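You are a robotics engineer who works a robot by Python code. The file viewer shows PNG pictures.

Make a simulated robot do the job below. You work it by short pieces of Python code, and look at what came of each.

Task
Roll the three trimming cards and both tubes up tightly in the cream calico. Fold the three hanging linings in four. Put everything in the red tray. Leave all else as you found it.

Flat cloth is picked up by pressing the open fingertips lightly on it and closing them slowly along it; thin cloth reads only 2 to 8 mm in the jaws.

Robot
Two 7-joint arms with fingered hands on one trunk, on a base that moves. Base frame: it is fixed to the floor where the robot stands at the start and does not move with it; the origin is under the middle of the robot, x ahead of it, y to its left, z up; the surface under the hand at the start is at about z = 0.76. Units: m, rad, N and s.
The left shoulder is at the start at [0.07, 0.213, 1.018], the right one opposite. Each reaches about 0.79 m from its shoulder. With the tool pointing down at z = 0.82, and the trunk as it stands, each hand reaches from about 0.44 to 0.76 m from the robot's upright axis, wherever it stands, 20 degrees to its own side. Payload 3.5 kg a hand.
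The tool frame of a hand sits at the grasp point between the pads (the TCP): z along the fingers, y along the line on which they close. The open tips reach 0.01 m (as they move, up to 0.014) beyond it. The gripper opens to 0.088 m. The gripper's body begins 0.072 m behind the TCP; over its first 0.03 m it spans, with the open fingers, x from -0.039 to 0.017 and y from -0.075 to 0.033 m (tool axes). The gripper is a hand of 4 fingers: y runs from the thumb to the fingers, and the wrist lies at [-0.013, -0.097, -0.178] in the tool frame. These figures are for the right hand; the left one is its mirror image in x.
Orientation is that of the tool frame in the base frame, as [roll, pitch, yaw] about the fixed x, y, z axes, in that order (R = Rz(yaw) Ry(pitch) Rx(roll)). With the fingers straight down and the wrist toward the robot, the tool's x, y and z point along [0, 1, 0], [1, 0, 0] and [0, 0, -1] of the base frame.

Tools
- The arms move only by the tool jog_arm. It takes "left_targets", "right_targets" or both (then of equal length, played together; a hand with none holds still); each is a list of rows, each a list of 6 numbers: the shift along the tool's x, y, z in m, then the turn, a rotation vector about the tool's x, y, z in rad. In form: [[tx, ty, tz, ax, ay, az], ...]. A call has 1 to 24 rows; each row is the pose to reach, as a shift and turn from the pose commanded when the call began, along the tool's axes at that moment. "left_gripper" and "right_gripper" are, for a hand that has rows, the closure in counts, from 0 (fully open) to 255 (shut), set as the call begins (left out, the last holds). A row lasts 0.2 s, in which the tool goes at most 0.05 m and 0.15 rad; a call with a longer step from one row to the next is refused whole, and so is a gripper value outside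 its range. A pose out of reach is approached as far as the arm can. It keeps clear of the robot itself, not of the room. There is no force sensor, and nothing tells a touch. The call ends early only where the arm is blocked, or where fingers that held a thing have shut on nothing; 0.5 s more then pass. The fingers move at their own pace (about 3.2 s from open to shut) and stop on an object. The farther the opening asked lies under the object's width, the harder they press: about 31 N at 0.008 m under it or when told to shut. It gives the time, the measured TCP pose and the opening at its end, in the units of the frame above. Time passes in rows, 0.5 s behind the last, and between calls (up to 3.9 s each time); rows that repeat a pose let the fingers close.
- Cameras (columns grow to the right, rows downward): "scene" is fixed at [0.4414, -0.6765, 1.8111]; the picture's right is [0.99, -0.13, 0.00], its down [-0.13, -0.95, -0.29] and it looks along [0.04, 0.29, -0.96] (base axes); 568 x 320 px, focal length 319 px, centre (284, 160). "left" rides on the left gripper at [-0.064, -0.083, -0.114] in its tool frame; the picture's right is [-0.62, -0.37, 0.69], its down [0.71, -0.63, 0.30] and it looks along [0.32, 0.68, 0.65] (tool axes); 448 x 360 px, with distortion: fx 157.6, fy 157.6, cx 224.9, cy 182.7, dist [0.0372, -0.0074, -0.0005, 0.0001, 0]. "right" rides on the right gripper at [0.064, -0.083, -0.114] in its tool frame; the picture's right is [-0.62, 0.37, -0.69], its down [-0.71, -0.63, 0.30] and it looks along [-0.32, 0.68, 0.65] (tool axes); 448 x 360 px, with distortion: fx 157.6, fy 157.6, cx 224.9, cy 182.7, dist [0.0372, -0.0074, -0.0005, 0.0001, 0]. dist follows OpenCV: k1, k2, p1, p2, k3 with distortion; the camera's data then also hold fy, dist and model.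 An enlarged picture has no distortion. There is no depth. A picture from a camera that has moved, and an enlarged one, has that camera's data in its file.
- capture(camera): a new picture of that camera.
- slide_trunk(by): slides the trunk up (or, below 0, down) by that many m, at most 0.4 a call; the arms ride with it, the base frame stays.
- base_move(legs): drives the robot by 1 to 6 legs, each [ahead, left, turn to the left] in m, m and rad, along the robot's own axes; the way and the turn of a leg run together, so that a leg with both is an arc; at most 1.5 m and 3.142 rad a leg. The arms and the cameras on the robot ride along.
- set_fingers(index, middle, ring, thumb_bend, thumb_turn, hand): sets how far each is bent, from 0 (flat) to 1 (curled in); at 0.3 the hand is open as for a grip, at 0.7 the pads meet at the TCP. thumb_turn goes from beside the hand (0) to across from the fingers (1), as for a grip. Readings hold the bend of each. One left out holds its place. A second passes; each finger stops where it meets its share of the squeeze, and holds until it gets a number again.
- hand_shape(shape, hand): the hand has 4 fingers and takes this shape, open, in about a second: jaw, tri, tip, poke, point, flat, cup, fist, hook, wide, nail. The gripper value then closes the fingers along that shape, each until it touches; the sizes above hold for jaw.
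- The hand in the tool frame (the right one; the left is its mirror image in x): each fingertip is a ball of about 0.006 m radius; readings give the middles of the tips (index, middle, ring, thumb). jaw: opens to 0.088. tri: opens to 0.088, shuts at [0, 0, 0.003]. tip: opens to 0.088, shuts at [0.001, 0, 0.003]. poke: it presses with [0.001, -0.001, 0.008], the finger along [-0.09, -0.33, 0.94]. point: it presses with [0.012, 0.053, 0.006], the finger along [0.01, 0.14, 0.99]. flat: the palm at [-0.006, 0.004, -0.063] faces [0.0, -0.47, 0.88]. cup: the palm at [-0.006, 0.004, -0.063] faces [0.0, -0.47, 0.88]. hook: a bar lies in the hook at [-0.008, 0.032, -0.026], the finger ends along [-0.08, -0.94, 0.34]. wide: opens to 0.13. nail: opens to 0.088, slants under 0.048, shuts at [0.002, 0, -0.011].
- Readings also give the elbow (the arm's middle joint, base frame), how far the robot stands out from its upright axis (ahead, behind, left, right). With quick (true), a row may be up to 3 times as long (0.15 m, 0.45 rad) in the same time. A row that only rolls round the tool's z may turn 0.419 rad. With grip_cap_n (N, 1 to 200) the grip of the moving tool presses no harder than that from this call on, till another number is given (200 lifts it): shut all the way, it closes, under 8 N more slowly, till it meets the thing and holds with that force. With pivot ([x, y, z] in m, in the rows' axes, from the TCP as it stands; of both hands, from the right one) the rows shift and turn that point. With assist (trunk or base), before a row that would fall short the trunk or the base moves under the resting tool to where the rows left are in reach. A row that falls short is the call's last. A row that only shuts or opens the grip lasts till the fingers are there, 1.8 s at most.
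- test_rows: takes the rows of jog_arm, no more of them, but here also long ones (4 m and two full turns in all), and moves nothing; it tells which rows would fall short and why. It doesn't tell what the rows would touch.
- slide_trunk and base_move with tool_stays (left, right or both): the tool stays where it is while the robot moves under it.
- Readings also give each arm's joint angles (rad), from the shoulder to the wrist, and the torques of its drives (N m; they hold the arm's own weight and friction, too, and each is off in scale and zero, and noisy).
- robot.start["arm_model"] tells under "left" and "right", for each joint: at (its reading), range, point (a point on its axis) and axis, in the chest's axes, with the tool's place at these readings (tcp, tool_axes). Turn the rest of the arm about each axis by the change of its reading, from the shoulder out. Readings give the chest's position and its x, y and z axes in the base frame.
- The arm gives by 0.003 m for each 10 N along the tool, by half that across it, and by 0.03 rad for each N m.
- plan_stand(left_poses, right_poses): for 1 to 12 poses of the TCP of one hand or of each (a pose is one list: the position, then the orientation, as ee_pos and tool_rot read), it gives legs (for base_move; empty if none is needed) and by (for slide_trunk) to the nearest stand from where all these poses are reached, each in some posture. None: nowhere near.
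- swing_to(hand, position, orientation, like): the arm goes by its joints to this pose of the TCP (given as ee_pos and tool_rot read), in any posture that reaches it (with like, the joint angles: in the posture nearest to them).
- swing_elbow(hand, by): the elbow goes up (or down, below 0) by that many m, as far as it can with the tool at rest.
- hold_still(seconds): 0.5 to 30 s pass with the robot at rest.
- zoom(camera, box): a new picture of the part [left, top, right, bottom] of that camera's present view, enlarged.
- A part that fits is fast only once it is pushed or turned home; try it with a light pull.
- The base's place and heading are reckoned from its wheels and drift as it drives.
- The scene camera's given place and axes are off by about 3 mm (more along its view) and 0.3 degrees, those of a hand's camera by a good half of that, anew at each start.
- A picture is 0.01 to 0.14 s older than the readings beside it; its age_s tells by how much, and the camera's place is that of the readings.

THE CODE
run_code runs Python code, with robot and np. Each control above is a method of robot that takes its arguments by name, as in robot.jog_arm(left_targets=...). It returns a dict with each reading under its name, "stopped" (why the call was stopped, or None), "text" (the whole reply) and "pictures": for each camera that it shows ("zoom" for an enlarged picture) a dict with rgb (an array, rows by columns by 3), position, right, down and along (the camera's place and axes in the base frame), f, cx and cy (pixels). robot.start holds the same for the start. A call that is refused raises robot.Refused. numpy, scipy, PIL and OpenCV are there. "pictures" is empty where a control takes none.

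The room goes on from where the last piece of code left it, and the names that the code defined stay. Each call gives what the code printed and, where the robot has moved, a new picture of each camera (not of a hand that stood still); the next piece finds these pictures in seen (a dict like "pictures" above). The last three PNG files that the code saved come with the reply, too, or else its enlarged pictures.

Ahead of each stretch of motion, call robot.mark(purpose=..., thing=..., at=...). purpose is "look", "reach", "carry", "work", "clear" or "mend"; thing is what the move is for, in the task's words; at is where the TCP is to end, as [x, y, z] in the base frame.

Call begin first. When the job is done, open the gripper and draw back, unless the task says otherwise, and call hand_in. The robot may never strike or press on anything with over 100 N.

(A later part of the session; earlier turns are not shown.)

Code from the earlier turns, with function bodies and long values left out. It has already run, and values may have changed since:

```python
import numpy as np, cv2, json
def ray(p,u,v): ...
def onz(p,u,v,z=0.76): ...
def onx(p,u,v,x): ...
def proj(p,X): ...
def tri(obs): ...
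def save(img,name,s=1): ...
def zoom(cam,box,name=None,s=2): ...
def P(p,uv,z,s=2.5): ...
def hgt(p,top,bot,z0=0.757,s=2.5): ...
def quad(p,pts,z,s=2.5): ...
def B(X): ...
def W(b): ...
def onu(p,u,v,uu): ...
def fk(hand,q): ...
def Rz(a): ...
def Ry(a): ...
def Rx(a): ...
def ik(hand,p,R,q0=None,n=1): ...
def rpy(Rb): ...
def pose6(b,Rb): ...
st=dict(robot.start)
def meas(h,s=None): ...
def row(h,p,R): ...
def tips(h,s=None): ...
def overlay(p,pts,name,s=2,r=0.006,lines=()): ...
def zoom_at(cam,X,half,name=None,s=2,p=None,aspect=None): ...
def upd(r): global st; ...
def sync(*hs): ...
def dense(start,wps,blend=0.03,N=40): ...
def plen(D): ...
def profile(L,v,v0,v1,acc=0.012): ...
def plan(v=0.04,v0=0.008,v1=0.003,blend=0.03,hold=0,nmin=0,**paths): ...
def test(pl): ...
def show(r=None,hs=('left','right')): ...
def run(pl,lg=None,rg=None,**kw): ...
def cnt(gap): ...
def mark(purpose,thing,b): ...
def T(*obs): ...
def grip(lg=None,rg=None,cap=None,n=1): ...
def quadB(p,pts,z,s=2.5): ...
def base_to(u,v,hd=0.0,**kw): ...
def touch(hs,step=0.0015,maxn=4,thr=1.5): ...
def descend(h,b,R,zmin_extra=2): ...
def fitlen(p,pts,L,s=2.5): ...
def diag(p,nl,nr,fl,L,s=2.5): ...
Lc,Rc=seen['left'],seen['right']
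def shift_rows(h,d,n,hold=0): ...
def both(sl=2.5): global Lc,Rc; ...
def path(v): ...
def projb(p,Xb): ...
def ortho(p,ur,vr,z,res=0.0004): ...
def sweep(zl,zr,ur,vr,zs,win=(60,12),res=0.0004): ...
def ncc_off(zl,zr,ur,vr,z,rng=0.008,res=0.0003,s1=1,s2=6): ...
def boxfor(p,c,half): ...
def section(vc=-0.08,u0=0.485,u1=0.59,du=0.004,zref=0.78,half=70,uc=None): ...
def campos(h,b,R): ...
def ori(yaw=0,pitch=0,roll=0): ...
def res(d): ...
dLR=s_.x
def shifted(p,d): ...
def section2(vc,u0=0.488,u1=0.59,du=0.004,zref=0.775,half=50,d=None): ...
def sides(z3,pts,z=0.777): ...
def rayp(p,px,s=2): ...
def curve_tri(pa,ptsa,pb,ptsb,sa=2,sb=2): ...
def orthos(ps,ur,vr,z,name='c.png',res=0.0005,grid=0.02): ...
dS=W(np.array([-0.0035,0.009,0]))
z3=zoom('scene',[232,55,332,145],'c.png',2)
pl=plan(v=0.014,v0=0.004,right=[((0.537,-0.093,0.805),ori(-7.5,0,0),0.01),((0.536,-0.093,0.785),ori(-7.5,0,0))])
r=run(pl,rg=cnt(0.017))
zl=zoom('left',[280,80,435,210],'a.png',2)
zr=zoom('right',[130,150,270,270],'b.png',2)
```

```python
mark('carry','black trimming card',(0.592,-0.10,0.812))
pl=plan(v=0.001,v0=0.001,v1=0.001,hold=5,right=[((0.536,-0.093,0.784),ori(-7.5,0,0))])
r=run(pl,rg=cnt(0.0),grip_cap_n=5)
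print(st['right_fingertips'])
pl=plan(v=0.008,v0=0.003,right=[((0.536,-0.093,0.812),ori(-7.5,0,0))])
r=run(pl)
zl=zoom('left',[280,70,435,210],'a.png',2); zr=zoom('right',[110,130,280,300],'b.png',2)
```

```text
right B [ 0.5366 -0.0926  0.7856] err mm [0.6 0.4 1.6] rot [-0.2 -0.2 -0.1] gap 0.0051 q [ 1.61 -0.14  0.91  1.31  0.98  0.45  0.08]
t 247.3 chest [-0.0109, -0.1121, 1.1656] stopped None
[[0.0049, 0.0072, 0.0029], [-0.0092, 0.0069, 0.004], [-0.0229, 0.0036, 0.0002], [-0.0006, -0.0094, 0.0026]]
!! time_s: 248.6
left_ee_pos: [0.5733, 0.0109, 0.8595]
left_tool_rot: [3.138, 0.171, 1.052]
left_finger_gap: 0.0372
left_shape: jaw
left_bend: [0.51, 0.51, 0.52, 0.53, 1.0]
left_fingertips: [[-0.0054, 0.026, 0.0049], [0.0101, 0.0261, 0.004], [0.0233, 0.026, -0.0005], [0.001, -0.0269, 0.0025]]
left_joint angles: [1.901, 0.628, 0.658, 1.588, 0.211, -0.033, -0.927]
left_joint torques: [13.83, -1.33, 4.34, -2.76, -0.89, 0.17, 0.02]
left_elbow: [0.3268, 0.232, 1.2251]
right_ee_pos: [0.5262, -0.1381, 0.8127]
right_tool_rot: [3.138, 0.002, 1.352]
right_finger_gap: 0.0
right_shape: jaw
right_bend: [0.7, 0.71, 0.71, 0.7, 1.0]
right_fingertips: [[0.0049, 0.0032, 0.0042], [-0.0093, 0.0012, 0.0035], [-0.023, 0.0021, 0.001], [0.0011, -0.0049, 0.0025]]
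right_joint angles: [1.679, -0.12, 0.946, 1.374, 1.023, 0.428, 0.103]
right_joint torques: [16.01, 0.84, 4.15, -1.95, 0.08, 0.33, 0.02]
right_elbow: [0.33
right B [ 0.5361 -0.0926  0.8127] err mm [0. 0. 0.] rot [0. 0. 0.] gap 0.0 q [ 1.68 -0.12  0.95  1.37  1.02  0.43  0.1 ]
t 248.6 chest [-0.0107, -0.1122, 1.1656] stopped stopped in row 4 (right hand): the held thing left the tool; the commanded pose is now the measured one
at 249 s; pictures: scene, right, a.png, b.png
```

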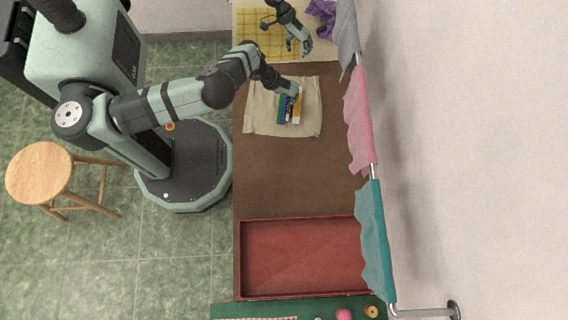

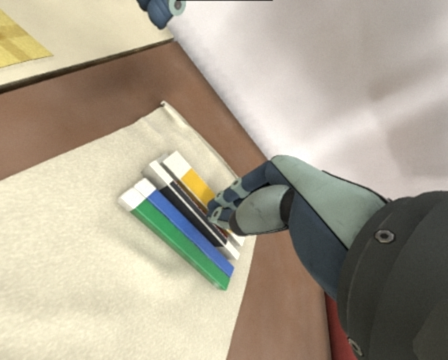

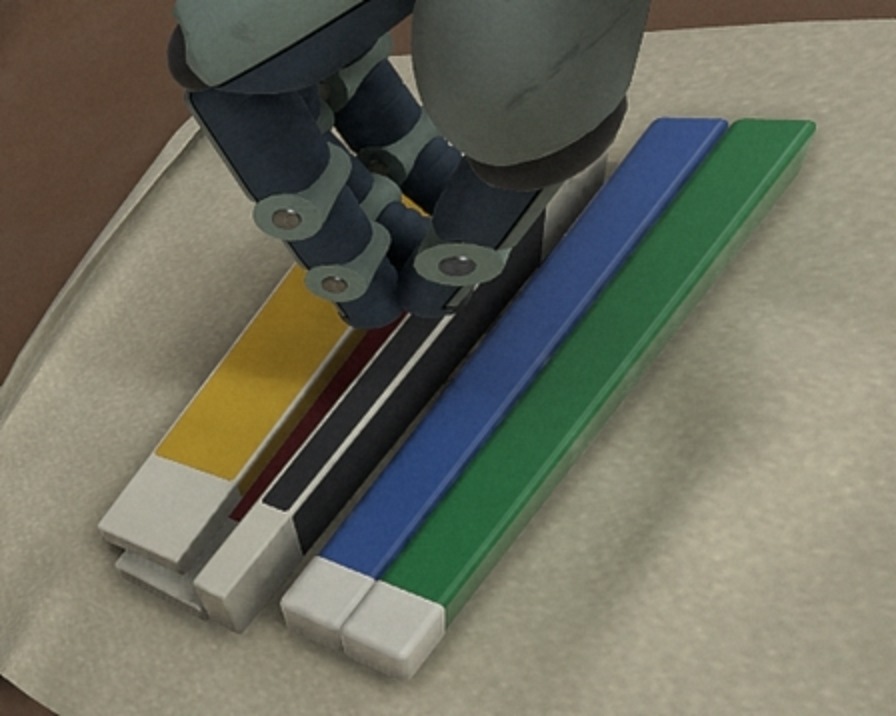

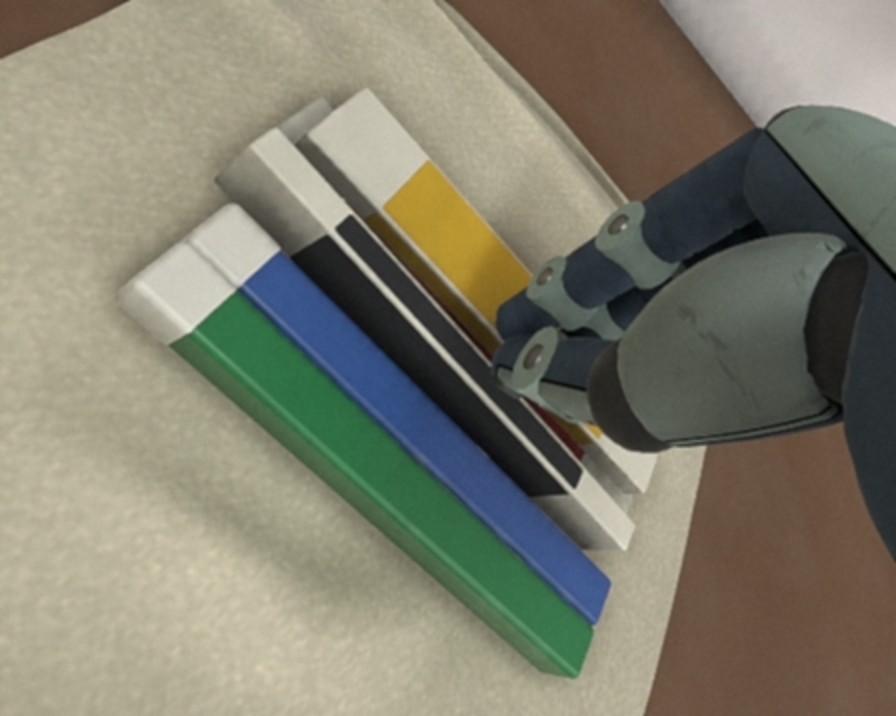

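```python
def mz(p,pts,z,s=2): return [B(onz_(p,q,z,s)).round(4).tolist() for q in pts]
def onz_(p,q,z,s=2):
    o,d=rayp(p,q,s);return o+d*(z-o[2])/d[2]
print('K top near/far L',mz(zr,[(252,143),(275,128)],0.785),'R',mz(zr,[(627,548),(634,527)],0.785))
print('K base L',mz(zr,[(217,181)],0.76))
print('Y top L',mz(zr,[(308,131),(368,88)],0.7766),'R near',mz(zr,[(643,492)],0.7766))
print('B far L',mz(zr,[(235,203)],0.773),'R',mz(zr,[(611,580)],0.773),'G near',mz(zr,[(130,287),(578,675)],0.773))
print('R far L',mz(zr,[(325,99)],0.768))
# height of K from both cameras
o,d=rayp(zr,(252,143));o2,d2=rayp(zl,(232,600));t_=np.linalg.lstsq(np.stack([d,-d2],1),o2+dLR-o,rcond=None)[0];print(B(o+t_[0]*d),B(o2+dLR+t_[1]*d2))
```

```text
K top near/far L [[0.5497, -0.0201, 0.785], [0.5566, -0.0216, 0.785]] R [[0.5212, -0.1635, 0.785], [0.5275, -0.1644, 0.785]]
K base L [[0.5505, -0.0207, 0.76]]
Y top L [[0.5678, -0.0281, 0.7766], [0.592, -0.0329, 0.7766]] R near [[0.5428, -0.1737, 0.7766]]
B far L [[0.5418, -0.0263, 0.773]] R [[0.5155, -0.1723, 0.773]] G near [[0.5133, -0.0216, 0.773], [0.4898, -0.1683, 0.773]]
R far L [[0.5859, -0.0268, 0.768]]
[ 0.5479 -0.0201  0.7878] [ 0.5458 -0.0181  0.7864]
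at 249 s; pictures: none, as the robot has not moved
```

```python
z3=zoom('scene',[232,55,332,145])
orthos([shifted(z3,dS),shifted(zl,dLR),zr],(0.485,0.60),(-0.195,-0.005),0.777,res=0.00025,grid=0.01)
print(B(meas('right')[0]),st['robot x, y, heading'])
```

```text
[ 0.5361 -0.0926  0.8127] [-0.0166, -0.1153, -0.084]
at 249 s; pictures: c.png
```

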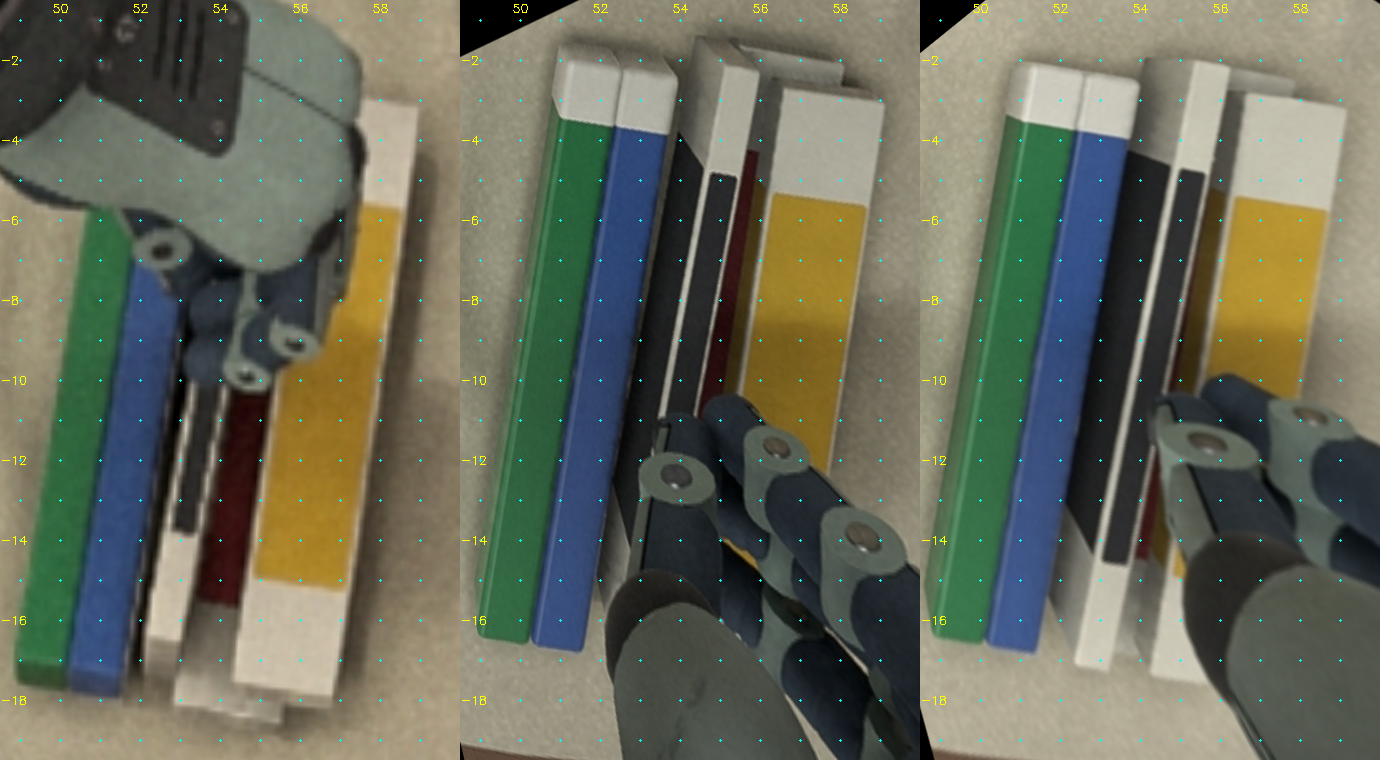

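```python
mark('mend','black trimming card',(0.5375,-0.092,0.7825))
pl=plan(v=0.007,v0=0.002,v1=0.002,right=[((0.5372,-0.092,0.797),ori(-10.5,0,0),0.004),((0.5372,-0.092,0.7822),ori(-10.5,0,0))])
r=run(pl,rg=cnt(0.014))
print(np.array([B(t) for t in tips('right')]).round(4))
zl=zoom('left',[280,70,435,210],'a.png',2); zr=zoom('right',[130,150,270,270],'b.png',2)
```

```text
right B [ 0.5371 -0.0922  0.7829] err mm [-0.1 -0.2  0.7] rot [-0.1  0.1 -0. ] gap 0.0143 q [ 1.6  -0.16  0.91  1.27  1.    0.43  0.12]
t 250.7 chest [-0.011, -0.1121, 1.1656] stopped None
[[ 0.5506 -0.0901  0.7788]
 [ 0.5488 -0.1034  0.7792]
 [ 0.5469 -0.1168  0.7827]
 [ 0.5232 -0.09    0.781 ]]
at 251 s; pictures: scene, right, a.png, b.png
```

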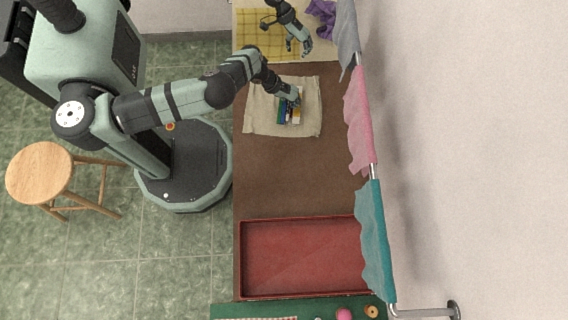

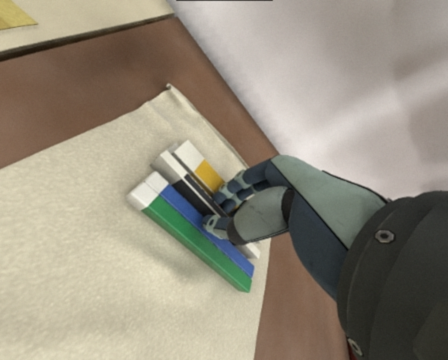

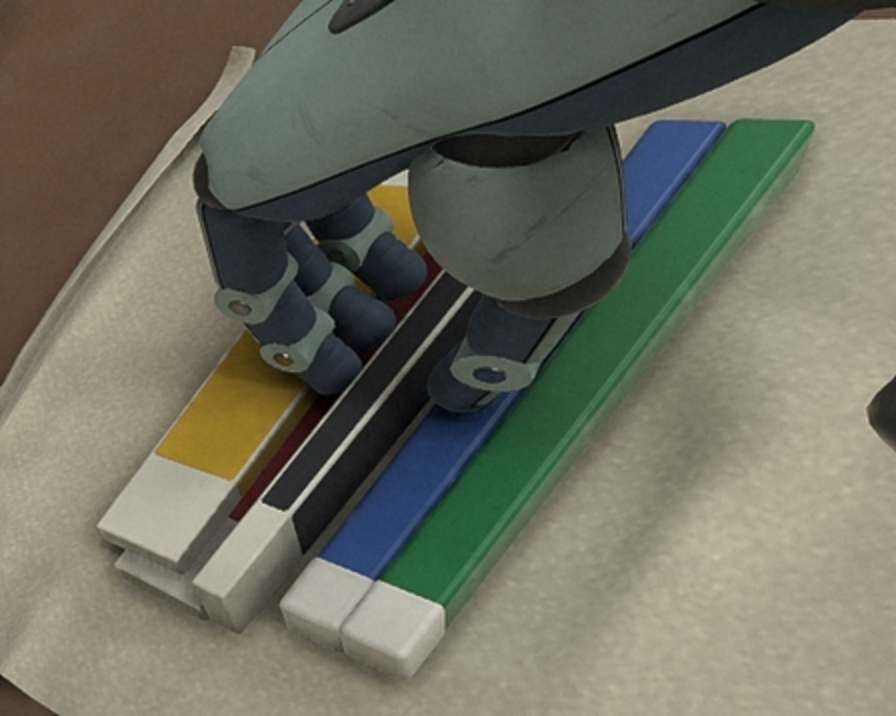

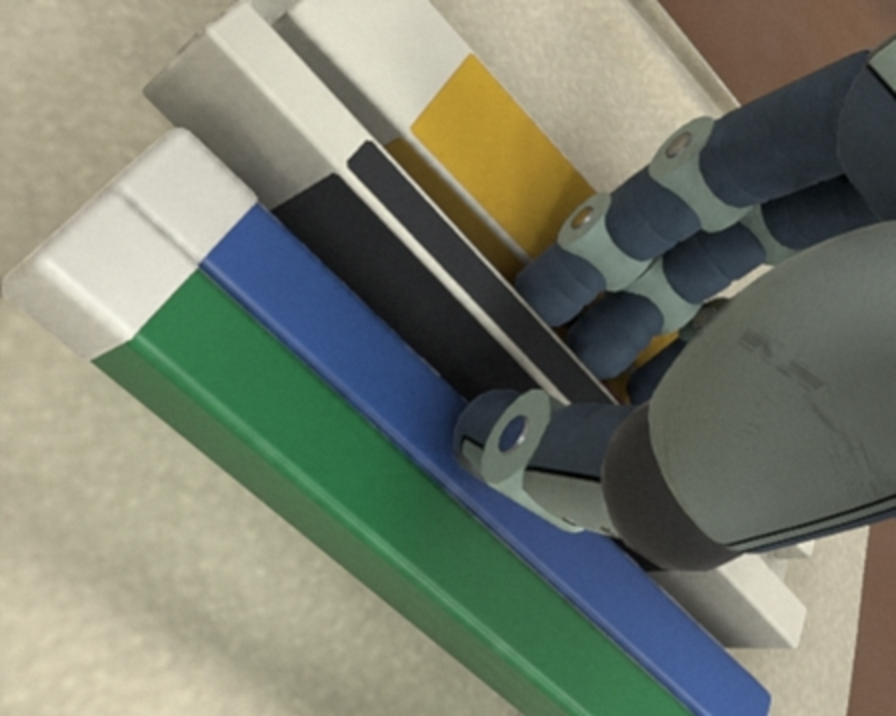

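```python
pl=plan(v=0.0005,v0=0.0005,v1=0.0005,hold=3,right=[((0.5372,-0.092,0.7812),ori(-10.5,4,0))])
r=run(pl,rg=cnt(0.002),grip_cap_n=4)
print(np.array([B(t) for t in tips('right')]).round(4))
pl=plan(v=0.006,v0=0.002,right=[((0.5372,-0.092,0.806),ori(-10.5,4,0))])
r=run(pl)
print(st['right_fingertips'])
zl=zoom('left',[280,70,435,210],'a.png',2); zr=zoom('right',[110,130,280,300],'b.png',2)
```

```text
right B [ 0.5368 -0.0927  0.7816] err mm [-0.4 -0.7  0.4] rot [-0.1  0.   0.1] gap 0.0068 q [ 1.59 -0.18  0.89  1.3   1.02  0.52  0.18]
t 260.1 chest [-0.011, -0.1122, 1.1656] stopped None
[[ 0.5462 -0.0891  0.7787]
 [ 0.5438 -0.1029  0.7797]
 [ 0.54   -0.1165  0.781 ]
 [ 0.5281 -0.0899  0.7794]]
right B [ 0.537  -0.0919  0.8059] err mm [-0.2  0.1 -0.1] rot [0.  0.  0.1] gap 0.007 q [ 1.65 -0.17  0.92  1.36  1.06  0.5   0.2 ]
t 261.5 chest [-0.0108, -0.1121, 1.1656] stopped None
[[0.0052, 0.0084, 0.0035], [-0.0088, 0.0086, 0.0025], [-0.0228, 0.0074, 0.0011], [0.0012, -0.0092, 0.0016]]
at 262 s; pictures: scene, right, a.png, b.png
```

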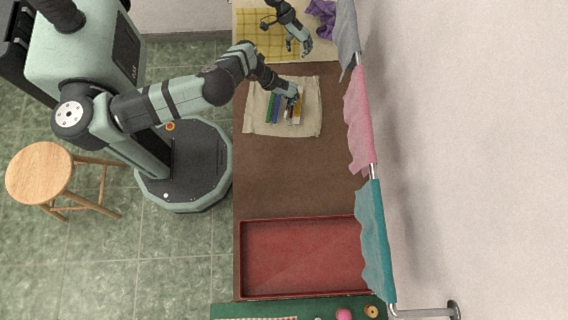

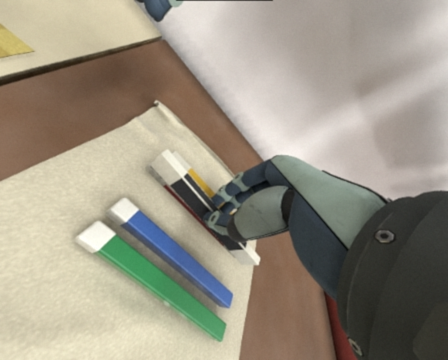

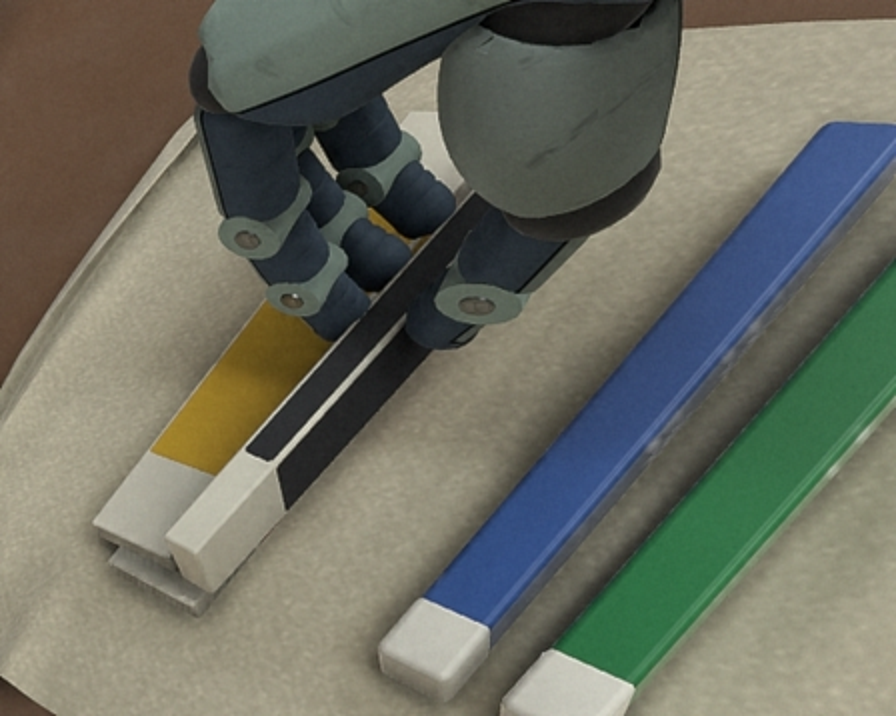

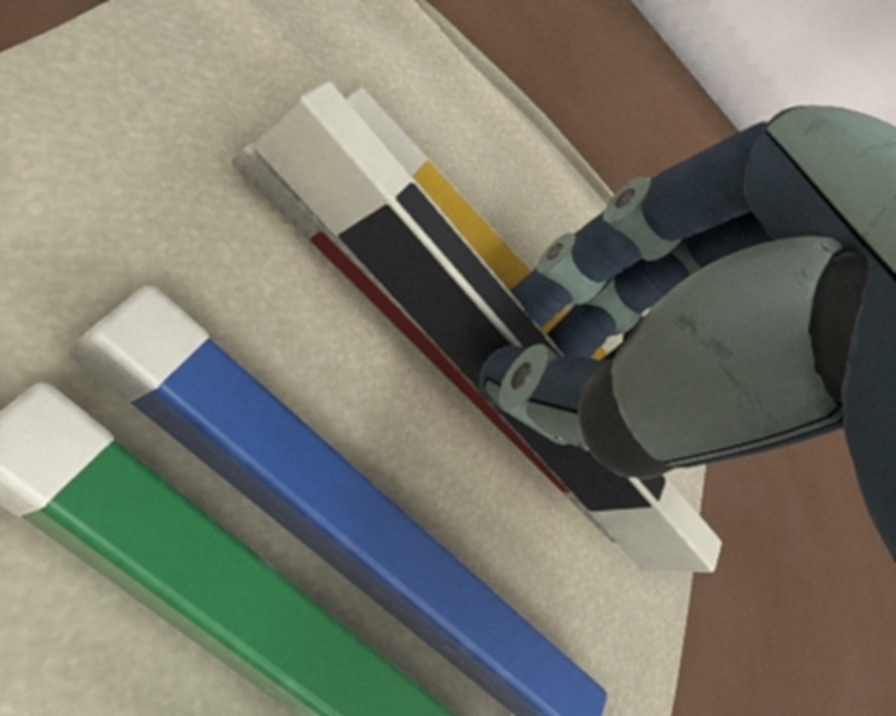

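```python
mark('carry','black trimming card',(0.586,-0.099,0.782))
o_=ori(-7,3,0)
pl=plan(v=0.016,v0=0.005,v1=0.003,right=[((0.56,-0.095,0.81),ori(-9,3,0),0.01),((0.594,-0.099,0.808),o_,0.008),((0.594,-0.099,0.787),o_)])
r=run(pl)
pl=plan(v=0.005,v0=0.003,v1=0.002,right=[((0.567,-0.096,0.787),ori(-6,3,0))])
r=run(pl)
zl=zoom('left',[270,70,447,225],'a.png',2); zr=zoom('right',[90,130,280,330],'b.png',2)
```

```text
right B [ 0.594  -0.099   0.7866] err mm [ 0.  -0.  -0.4] rot [ 0.2  0.1 -0.1] gap 0.0073 q [ 1.59 -0.17  0.83  1.08  0.84  0.36 -0.08]
t 263.3 chest [-0.0106, -0.1121, 1.1656] stopped None
right B [ 0.567  -0.0964  0.787 ] err mm [ 0.  -0.4  0. ] rot [0.2 0.1 0. ] gap 0.0075 q [ 1.62 -0.15  0.84  1.23  0.87  0.43  0.  ]
t 264.7 chest [-0.0107, -0.1123, 1.1656] stopped None
at 265 s; pictures: scene, right, a.png, b.png
```

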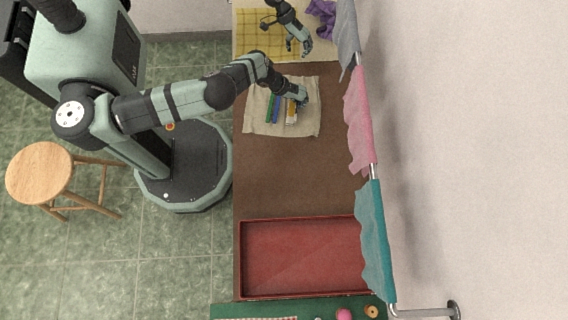

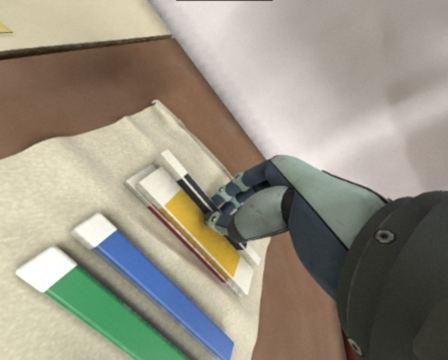

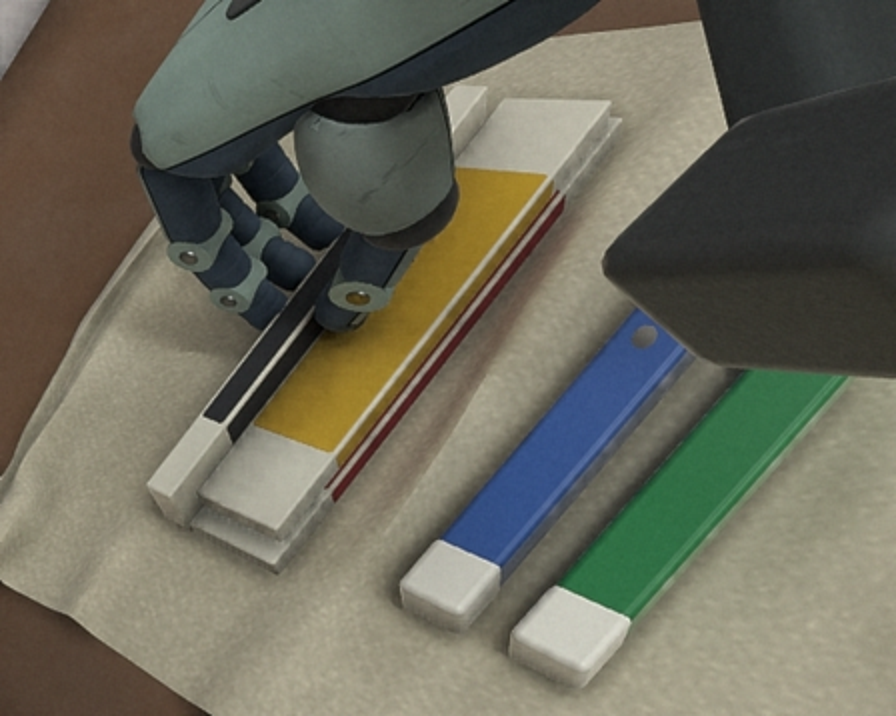

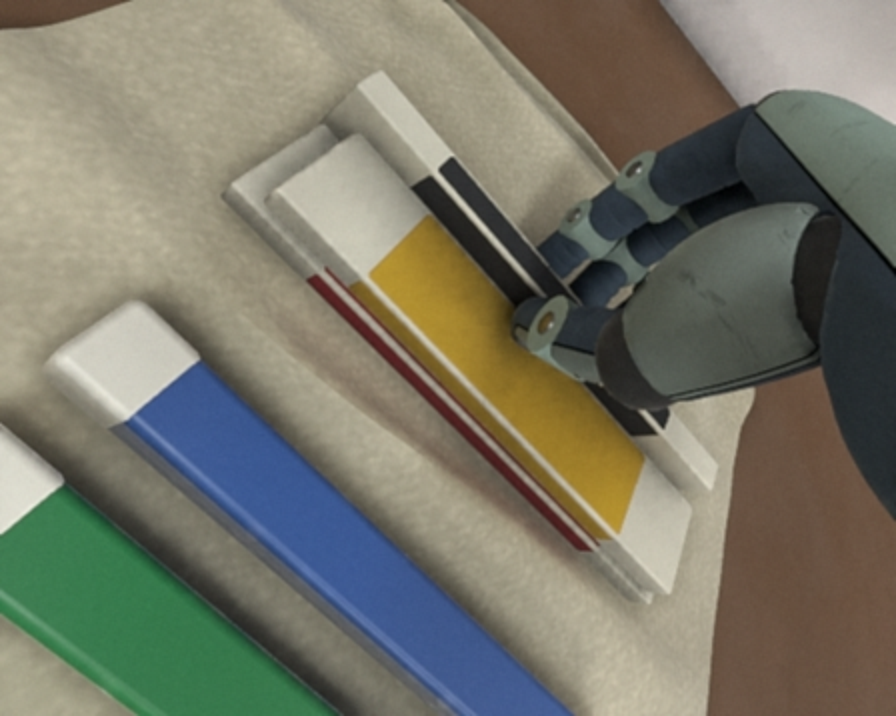

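```python
print('Y',mz(zr,[(273,194),(357,134),(692,512),(669,593)],0.7766))
print('K',mz(zr,[(360,83),(380,71),(718,470),(711,490)],0.790))
print('B',mz(zr,[(135,300),(55,355)],0.774))
```

```text
Y [[0.5479, -0.0272, 0.7766], [0.5732, -0.0318, 0.7766], [0.5458, -0.1767, 0.7766], [0.5227, -0.1715, 0.7766]]
K [[0.5745, -0.0242, 0.79], [0.5811, -0.0255, 0.79], [0.5546, -0.169, 0.79], [0.5479, -0.1667, 0.79]]
B [[0.5184, -0.0226, 0.774], [0.506, -0.02, 0.774]]
at 265 s; pictures: none, as the robot has not moved
```

```python
pl=plan(v=0.006,v0=0.003,v1=0.0015,right=[((0.585,-0.099,0.787),ori(-9,3,0),0.003),((0.585,-0.099,0.7815),ori(-9,3,0))])
r=run(pl)
r=grip(rg=cnt(0.016),n=3)
mark('reach','both tubes',(0.487,-0.088,0.80))
pl=plan(v=0.02,v0=0.004,right=[((0.585,-0.099,0.805),ori(-9,2,0),0.008),((0.56,-0.095,0.812),ori(-9,0,0))])
r=run(pl)
pl=plan(v=0.025,v0=0.012,right=[((0.488,-0.086,0.805),ori(-9,0,0))])
r=run(pl,rg=cnt(0.054))
z3=zoom('scene',[232,55,332,145]); both()
zl=zoom('left',[270,70,447,225],'a.png',2)
orthos([shifted(z3,dS),shifted(zl,dLR),Rc],(0.445,0.61),(-0.195,0.0),0.774,res=0.0003,grid=0.01)
```

```text
right B [ 0.5843 -0.0989  0.7811] err mm [-0.7  0.1 -0.4] rot [-0.1  0.  -0. ] gap 0.0075 q [ 1.57 -0.19  0.83  1.09  0.88  0.38 -0.02]
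t 266.1 chest [-0.0106, -0.1122, 1.1656] stopped None
right B [ 0.5844 -0.0987  0.7812] err mm [-0.6  0.3 -0.3] rot [-0.1  0.  -0. ] gap 0.0158 q [ 1.57 -0.19  0.83  1.09  0.88  0.38 -0.02]
t 267.7 chest [-0.0106, -0.1122, 1.1656] stopped None
  tips [[0.0052, 0.0148, 0.0042], [-0.0082, 0.0134, 0.0036], [-0.0224, 0.0146, -0.0009], [-0.0001, -0.0142, 0.0018]] [0.62, 0.62, 0.63, 0.62, 1.0]
right B [ 0.5599 -0.0953  0.8121] err mm [-0.1 -0.3  0.1] rot [0.  0.  0.1] gap 0.0158 q [ 1.66 -0.13  0.93  1.25  0.99  0.37  0.03]
t 269.0 chest [-0.0106, -0.1122, 1.1653] stopped None
right B [ 0.488  -0.086   0.8049] err mm [ 0.  -0.  -0.1] rot [0.1 0.1 0.2] gap 0.0541 q [ 1.67 -0.15  0.97  1.53  1.14  0.5   0.3 ]
t 270.2 chest [-0.0109, -0.1122, 1.1653] stopped None
at 270 s; pictures: scene, right, b.png, a.png, c.png
```

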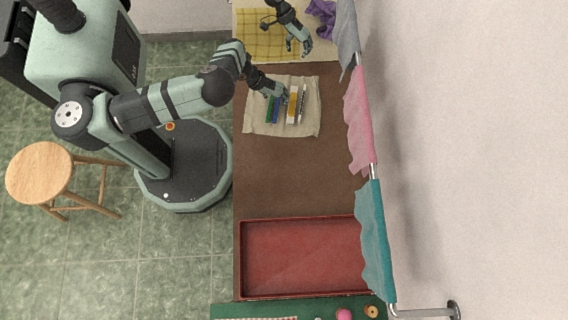

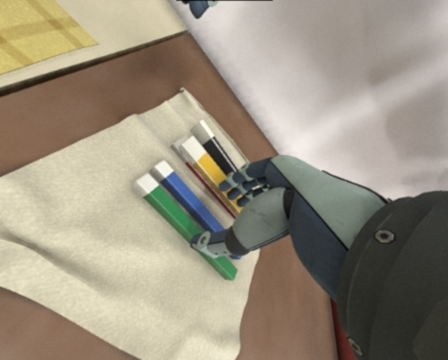

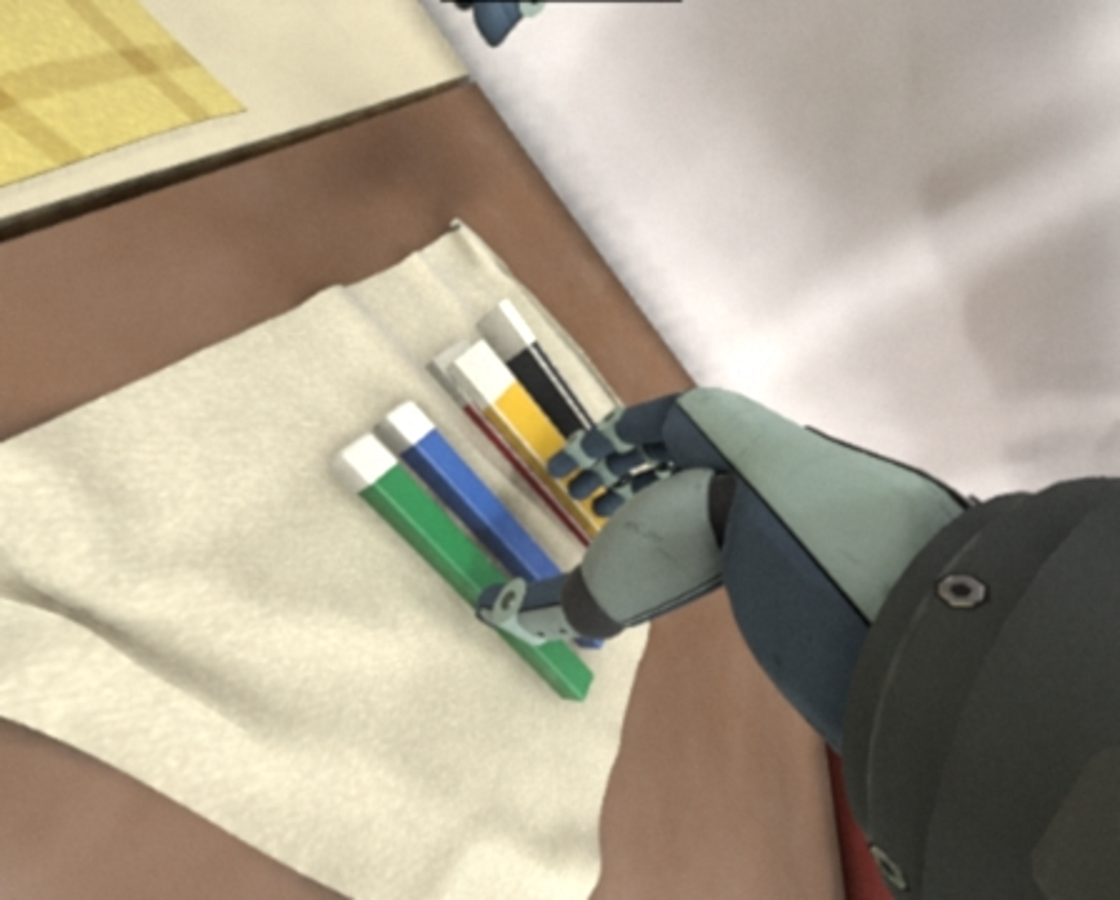

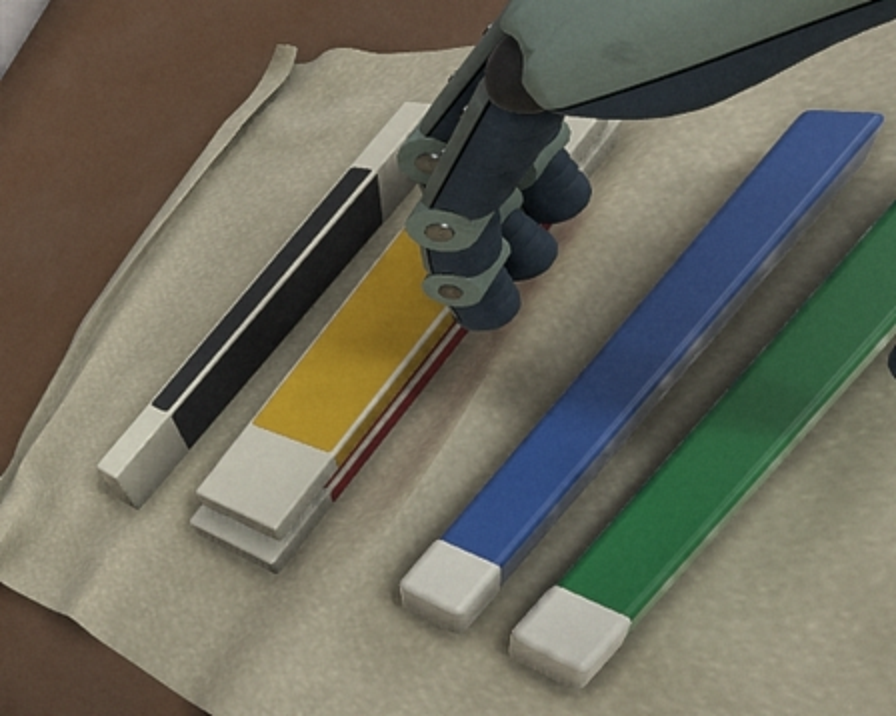

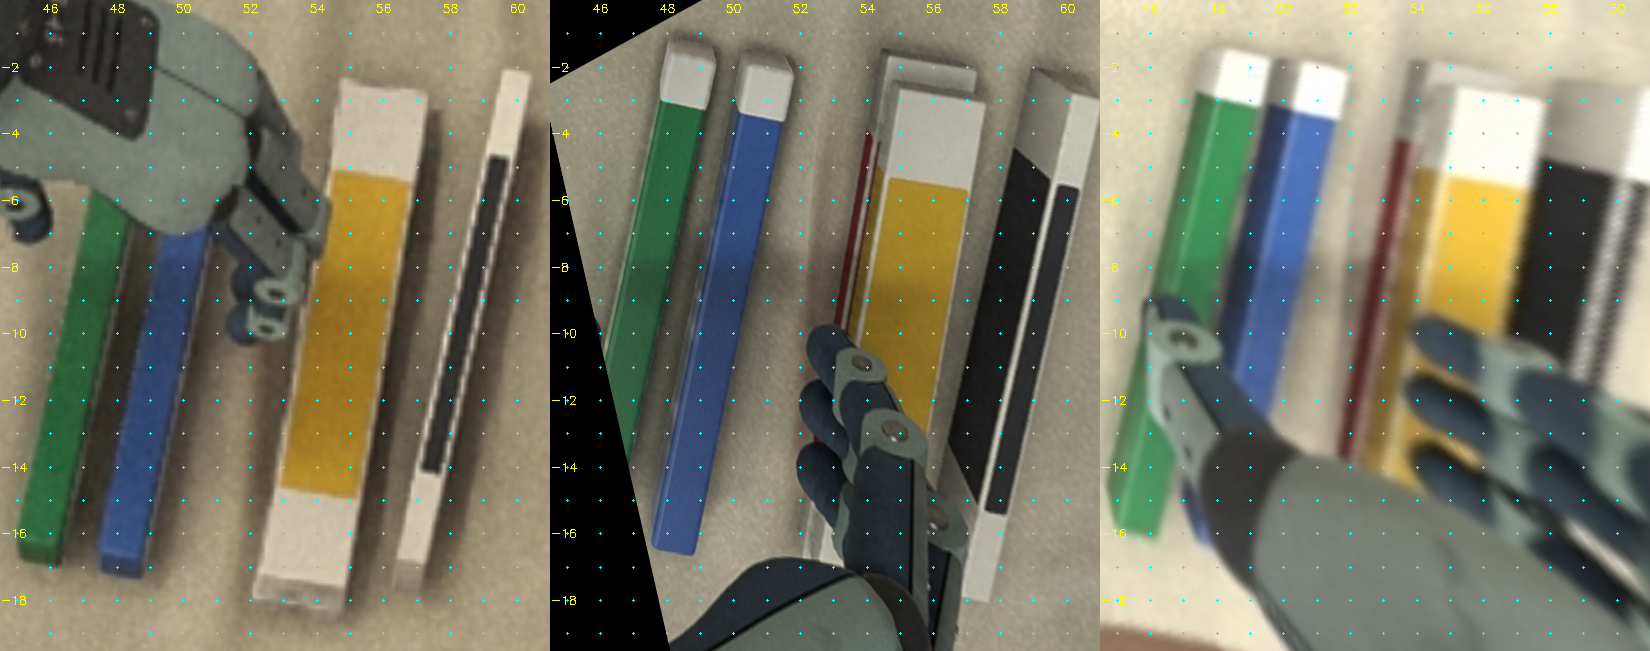

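```python
pl=plan(v=0.01,v0=0.004,v1=0.002,right=[((0.4845,-0.087,0.79),ori(-11.5,2,0),0.008),((0.4845,-0.087,0.7705),ori(-11.5,2,0))])
r=run(pl,rg=cnt(0.048))
r=grip(rg=cnt(0.021),cap=5,n=3)
print(np.array([B(t) for t in tips('right')]).round(4))
zl=zoom('left',[290,70,447,225],'a.png',2); zr=zoom('right',[110,130,280,300],'b.png',2)
```

```text
right B [ 0.4841 -0.0873  0.77  ] err mm [-0.4 -0.3 -0.5] rot [0.2 0.1 0.2] gap 0.0491 q [ 1.58 -0.2   0.91  1.45  1.13  0.57  0.37]
t 271.6 chest [-0.0109, -0.112, 1.1653] stopped None
right B [ 0.4841 -0.0872  0.7701] err mm [-0.4 -0.2 -0.4] rot [0.2 0.1 0.2] gap 0.0213 q [ 1.58 -0.2   0.91  1.45  1.13  0.57  0.37]
t 273.3 chest [-0.0109, -0.1121, 1.1654] stopped None
  tips [[0.0044, 0.0174, 0.0032], [-0.009, 0.0166, 0.0039], [-0.0235, 0.0169, -0.0002], [-0.0002, -0.0199, 0.0032]] [0.59, 0.6, 0.61, 0.6, 1.0]
[[ 0.5021 -0.0863  0.7675]
 [ 0.4987 -0.0993  0.7667]
 [ 0.4961 -0.1135  0.7708]
 [ 0.4647 -0.0835  0.7663]]
at 273 s; pictures: scene, right, a.png, b.png
```

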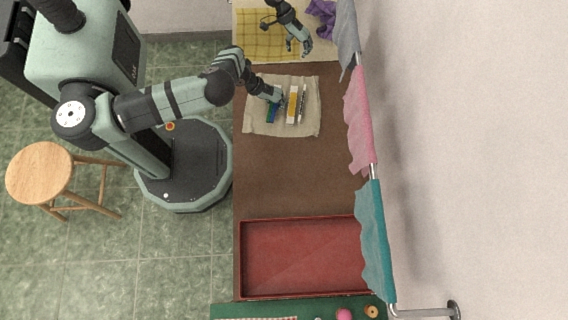

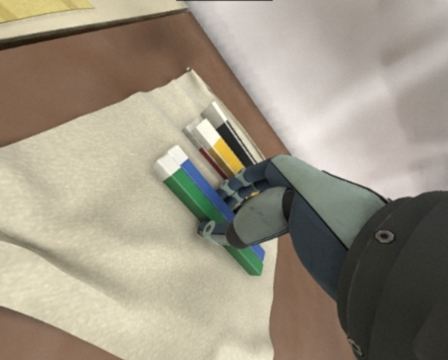

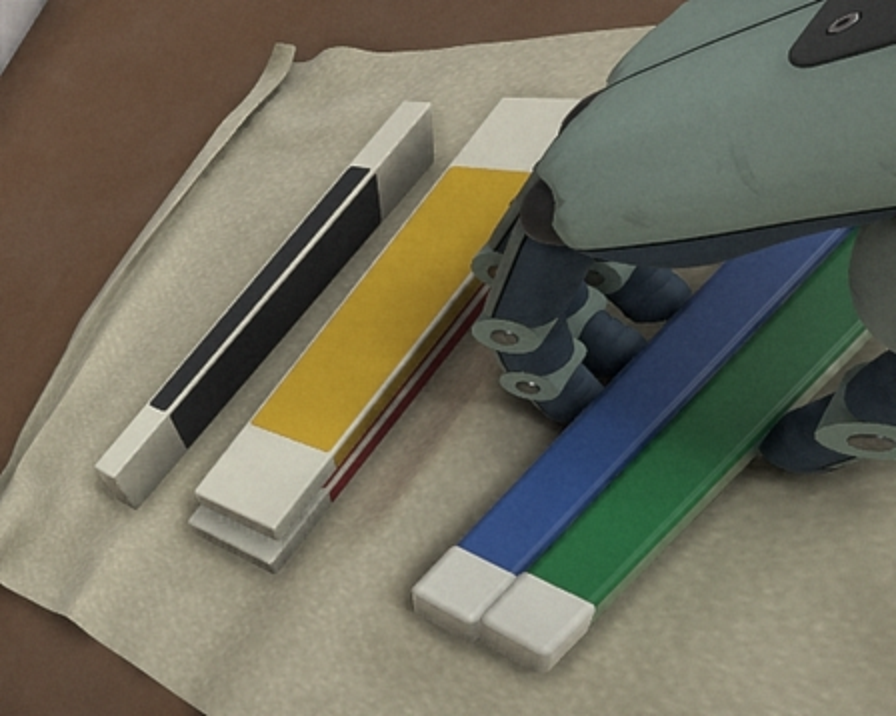

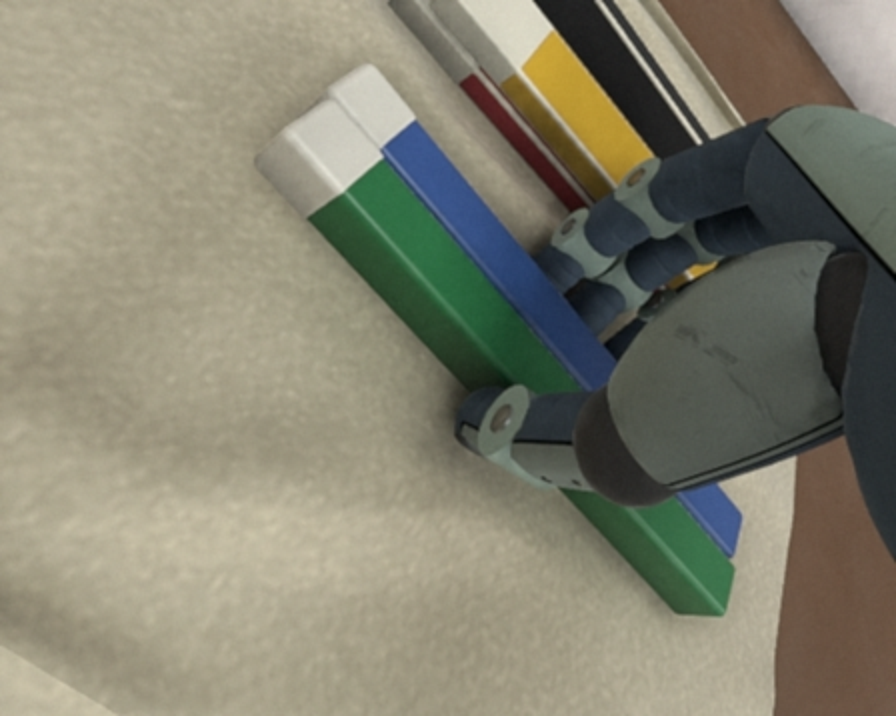

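```python
r=grip(rg=cnt(0.012),cap=5,n=1)
mark('carry','both tubes',(0.5485,-0.096,0.7875))
pl=plan(v=0.012,v0=0.003,v1=0.003,right=[((0.4845,-0.087,0.80),ori(-11.5,2,0),0.01),((0.5485,-0.096,0.80),ori(-10.3,2,0),0.006),((0.5485,-0.096,0.7915),ori(-10.3,2,0))])
r=run(pl)
zl=zoom('left',[270,70,447,225],'a.png',2); zr=zoom('right',[110,130,280,300],'b.png',2)
z3=zoom('scene',[270,75,320,130],'c.png',2)
```

```text
right B [ 0.4841 -0.0873  0.7701] err mm [-0.4 -0.3 -0.4] rot [0.2 0.1 0.2] gap 0.0209 q [ 1.58 -0.2   0.91  1.45  1.13  0.57  0.37]
t 278.7 chest [-0.0109, -0.1121, 1.1653] stopped None
  tips [[0.0051, 0.016, 0.0034], [-0.009, 0.0166, 0.0039], [-0.0247, 0.016, 0.0004], [-0.0002, -0.0199, 0.0032]] [0.6, 0.6, 0.61, 0.6, 1.0]
right B [ 0.5481 -0.0963  0.7914] err mm [-0.4 -0.3 -0.1] rot [0.  0.1 0. ] gap 0.0209 q [ 1.62 -0.16  0.9   1.28  1.    0.44  0.12]
t 281.0 chest [-0.0108, -0.112, 1.1635] stopped None
at 282 s; pictures: scene, right, a.png, b.png, c.png
```

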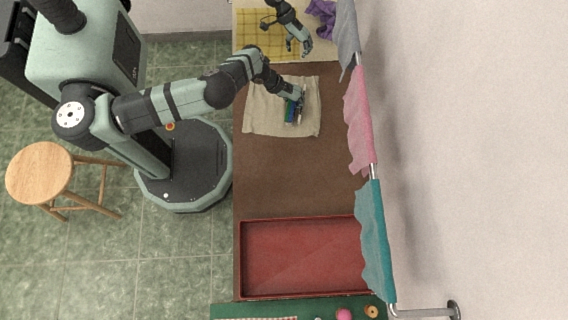

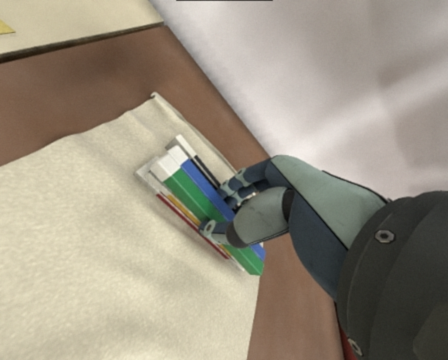

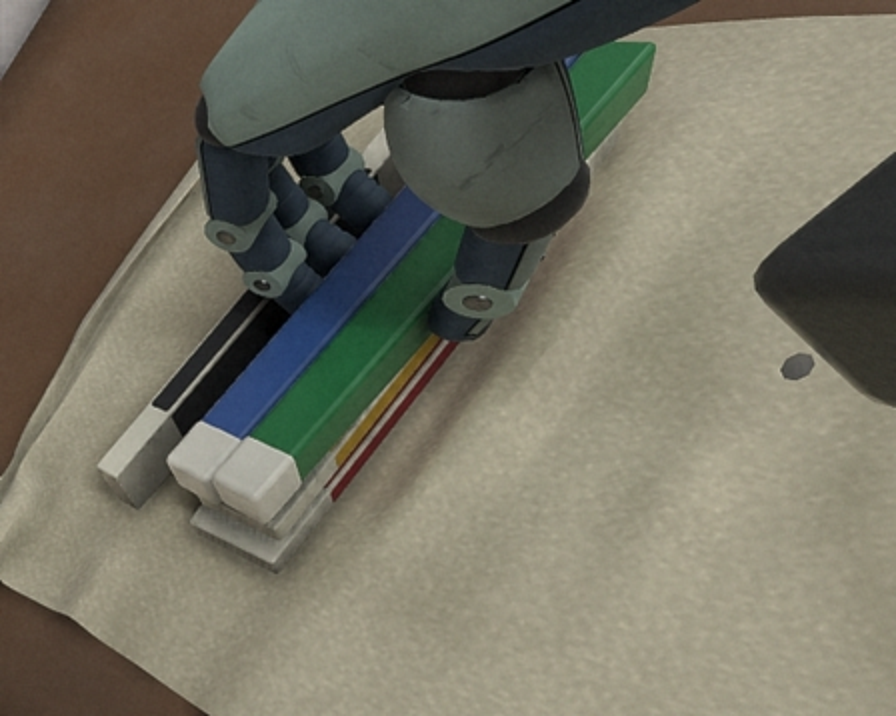

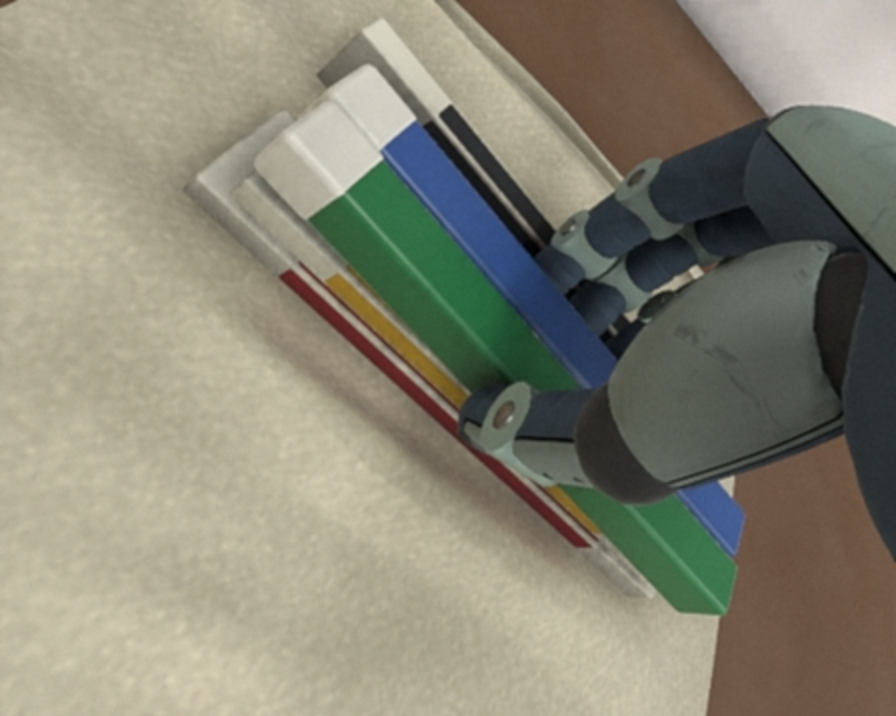

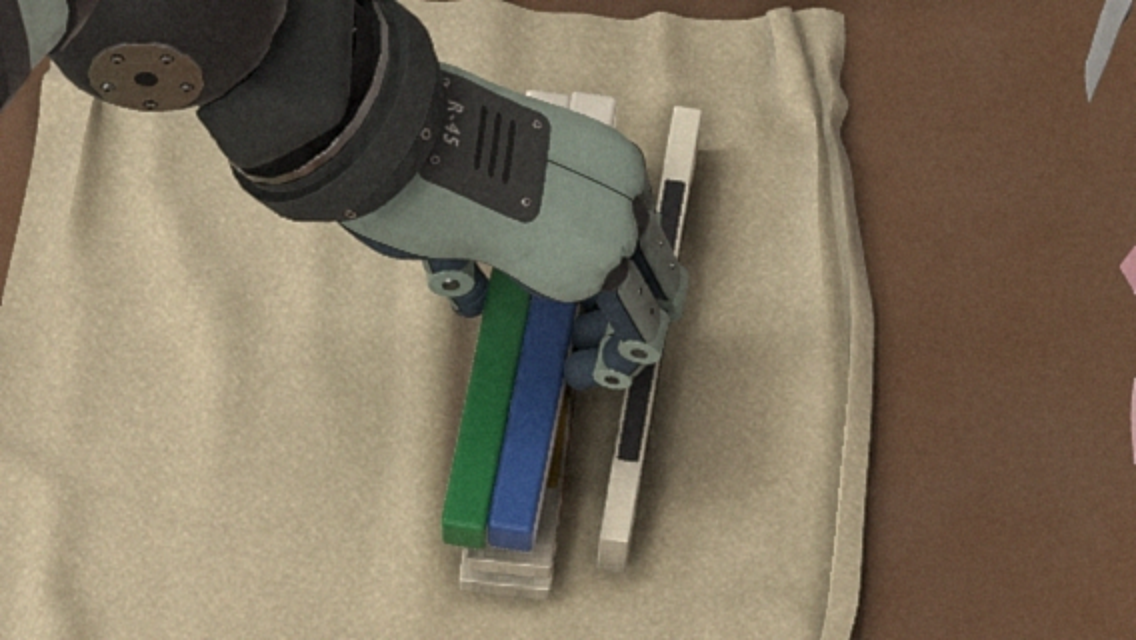

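```python
pl=plan(v=0.003,v0=0.002,v1=0.001,right=[((0.5515,-0.097,0.790),ori(-9,2,0),0.002),((0.5515,-0.097,0.7868),ori(-9,2,0))])
r=run(pl)
zl=zoom('left',[270,70,447,225],'a.png',2)
z3=zoom('scene',[270,75,320,130],'c.png',2)
```

```text
right B [ 0.552  -0.0977  0.7871] err mm [ 0.5 -0.7  0.3] rot [-0.1  0.2 -0. ] gap 0.0209 q [ 1.62 -0.15  0.88  1.27  0.96  0.44  0.08]
t 285.0 chest [-0.011, -0.1122, 1.1635] stopped None
at 285 s; pictures: scene, right, a.png, c.png
```

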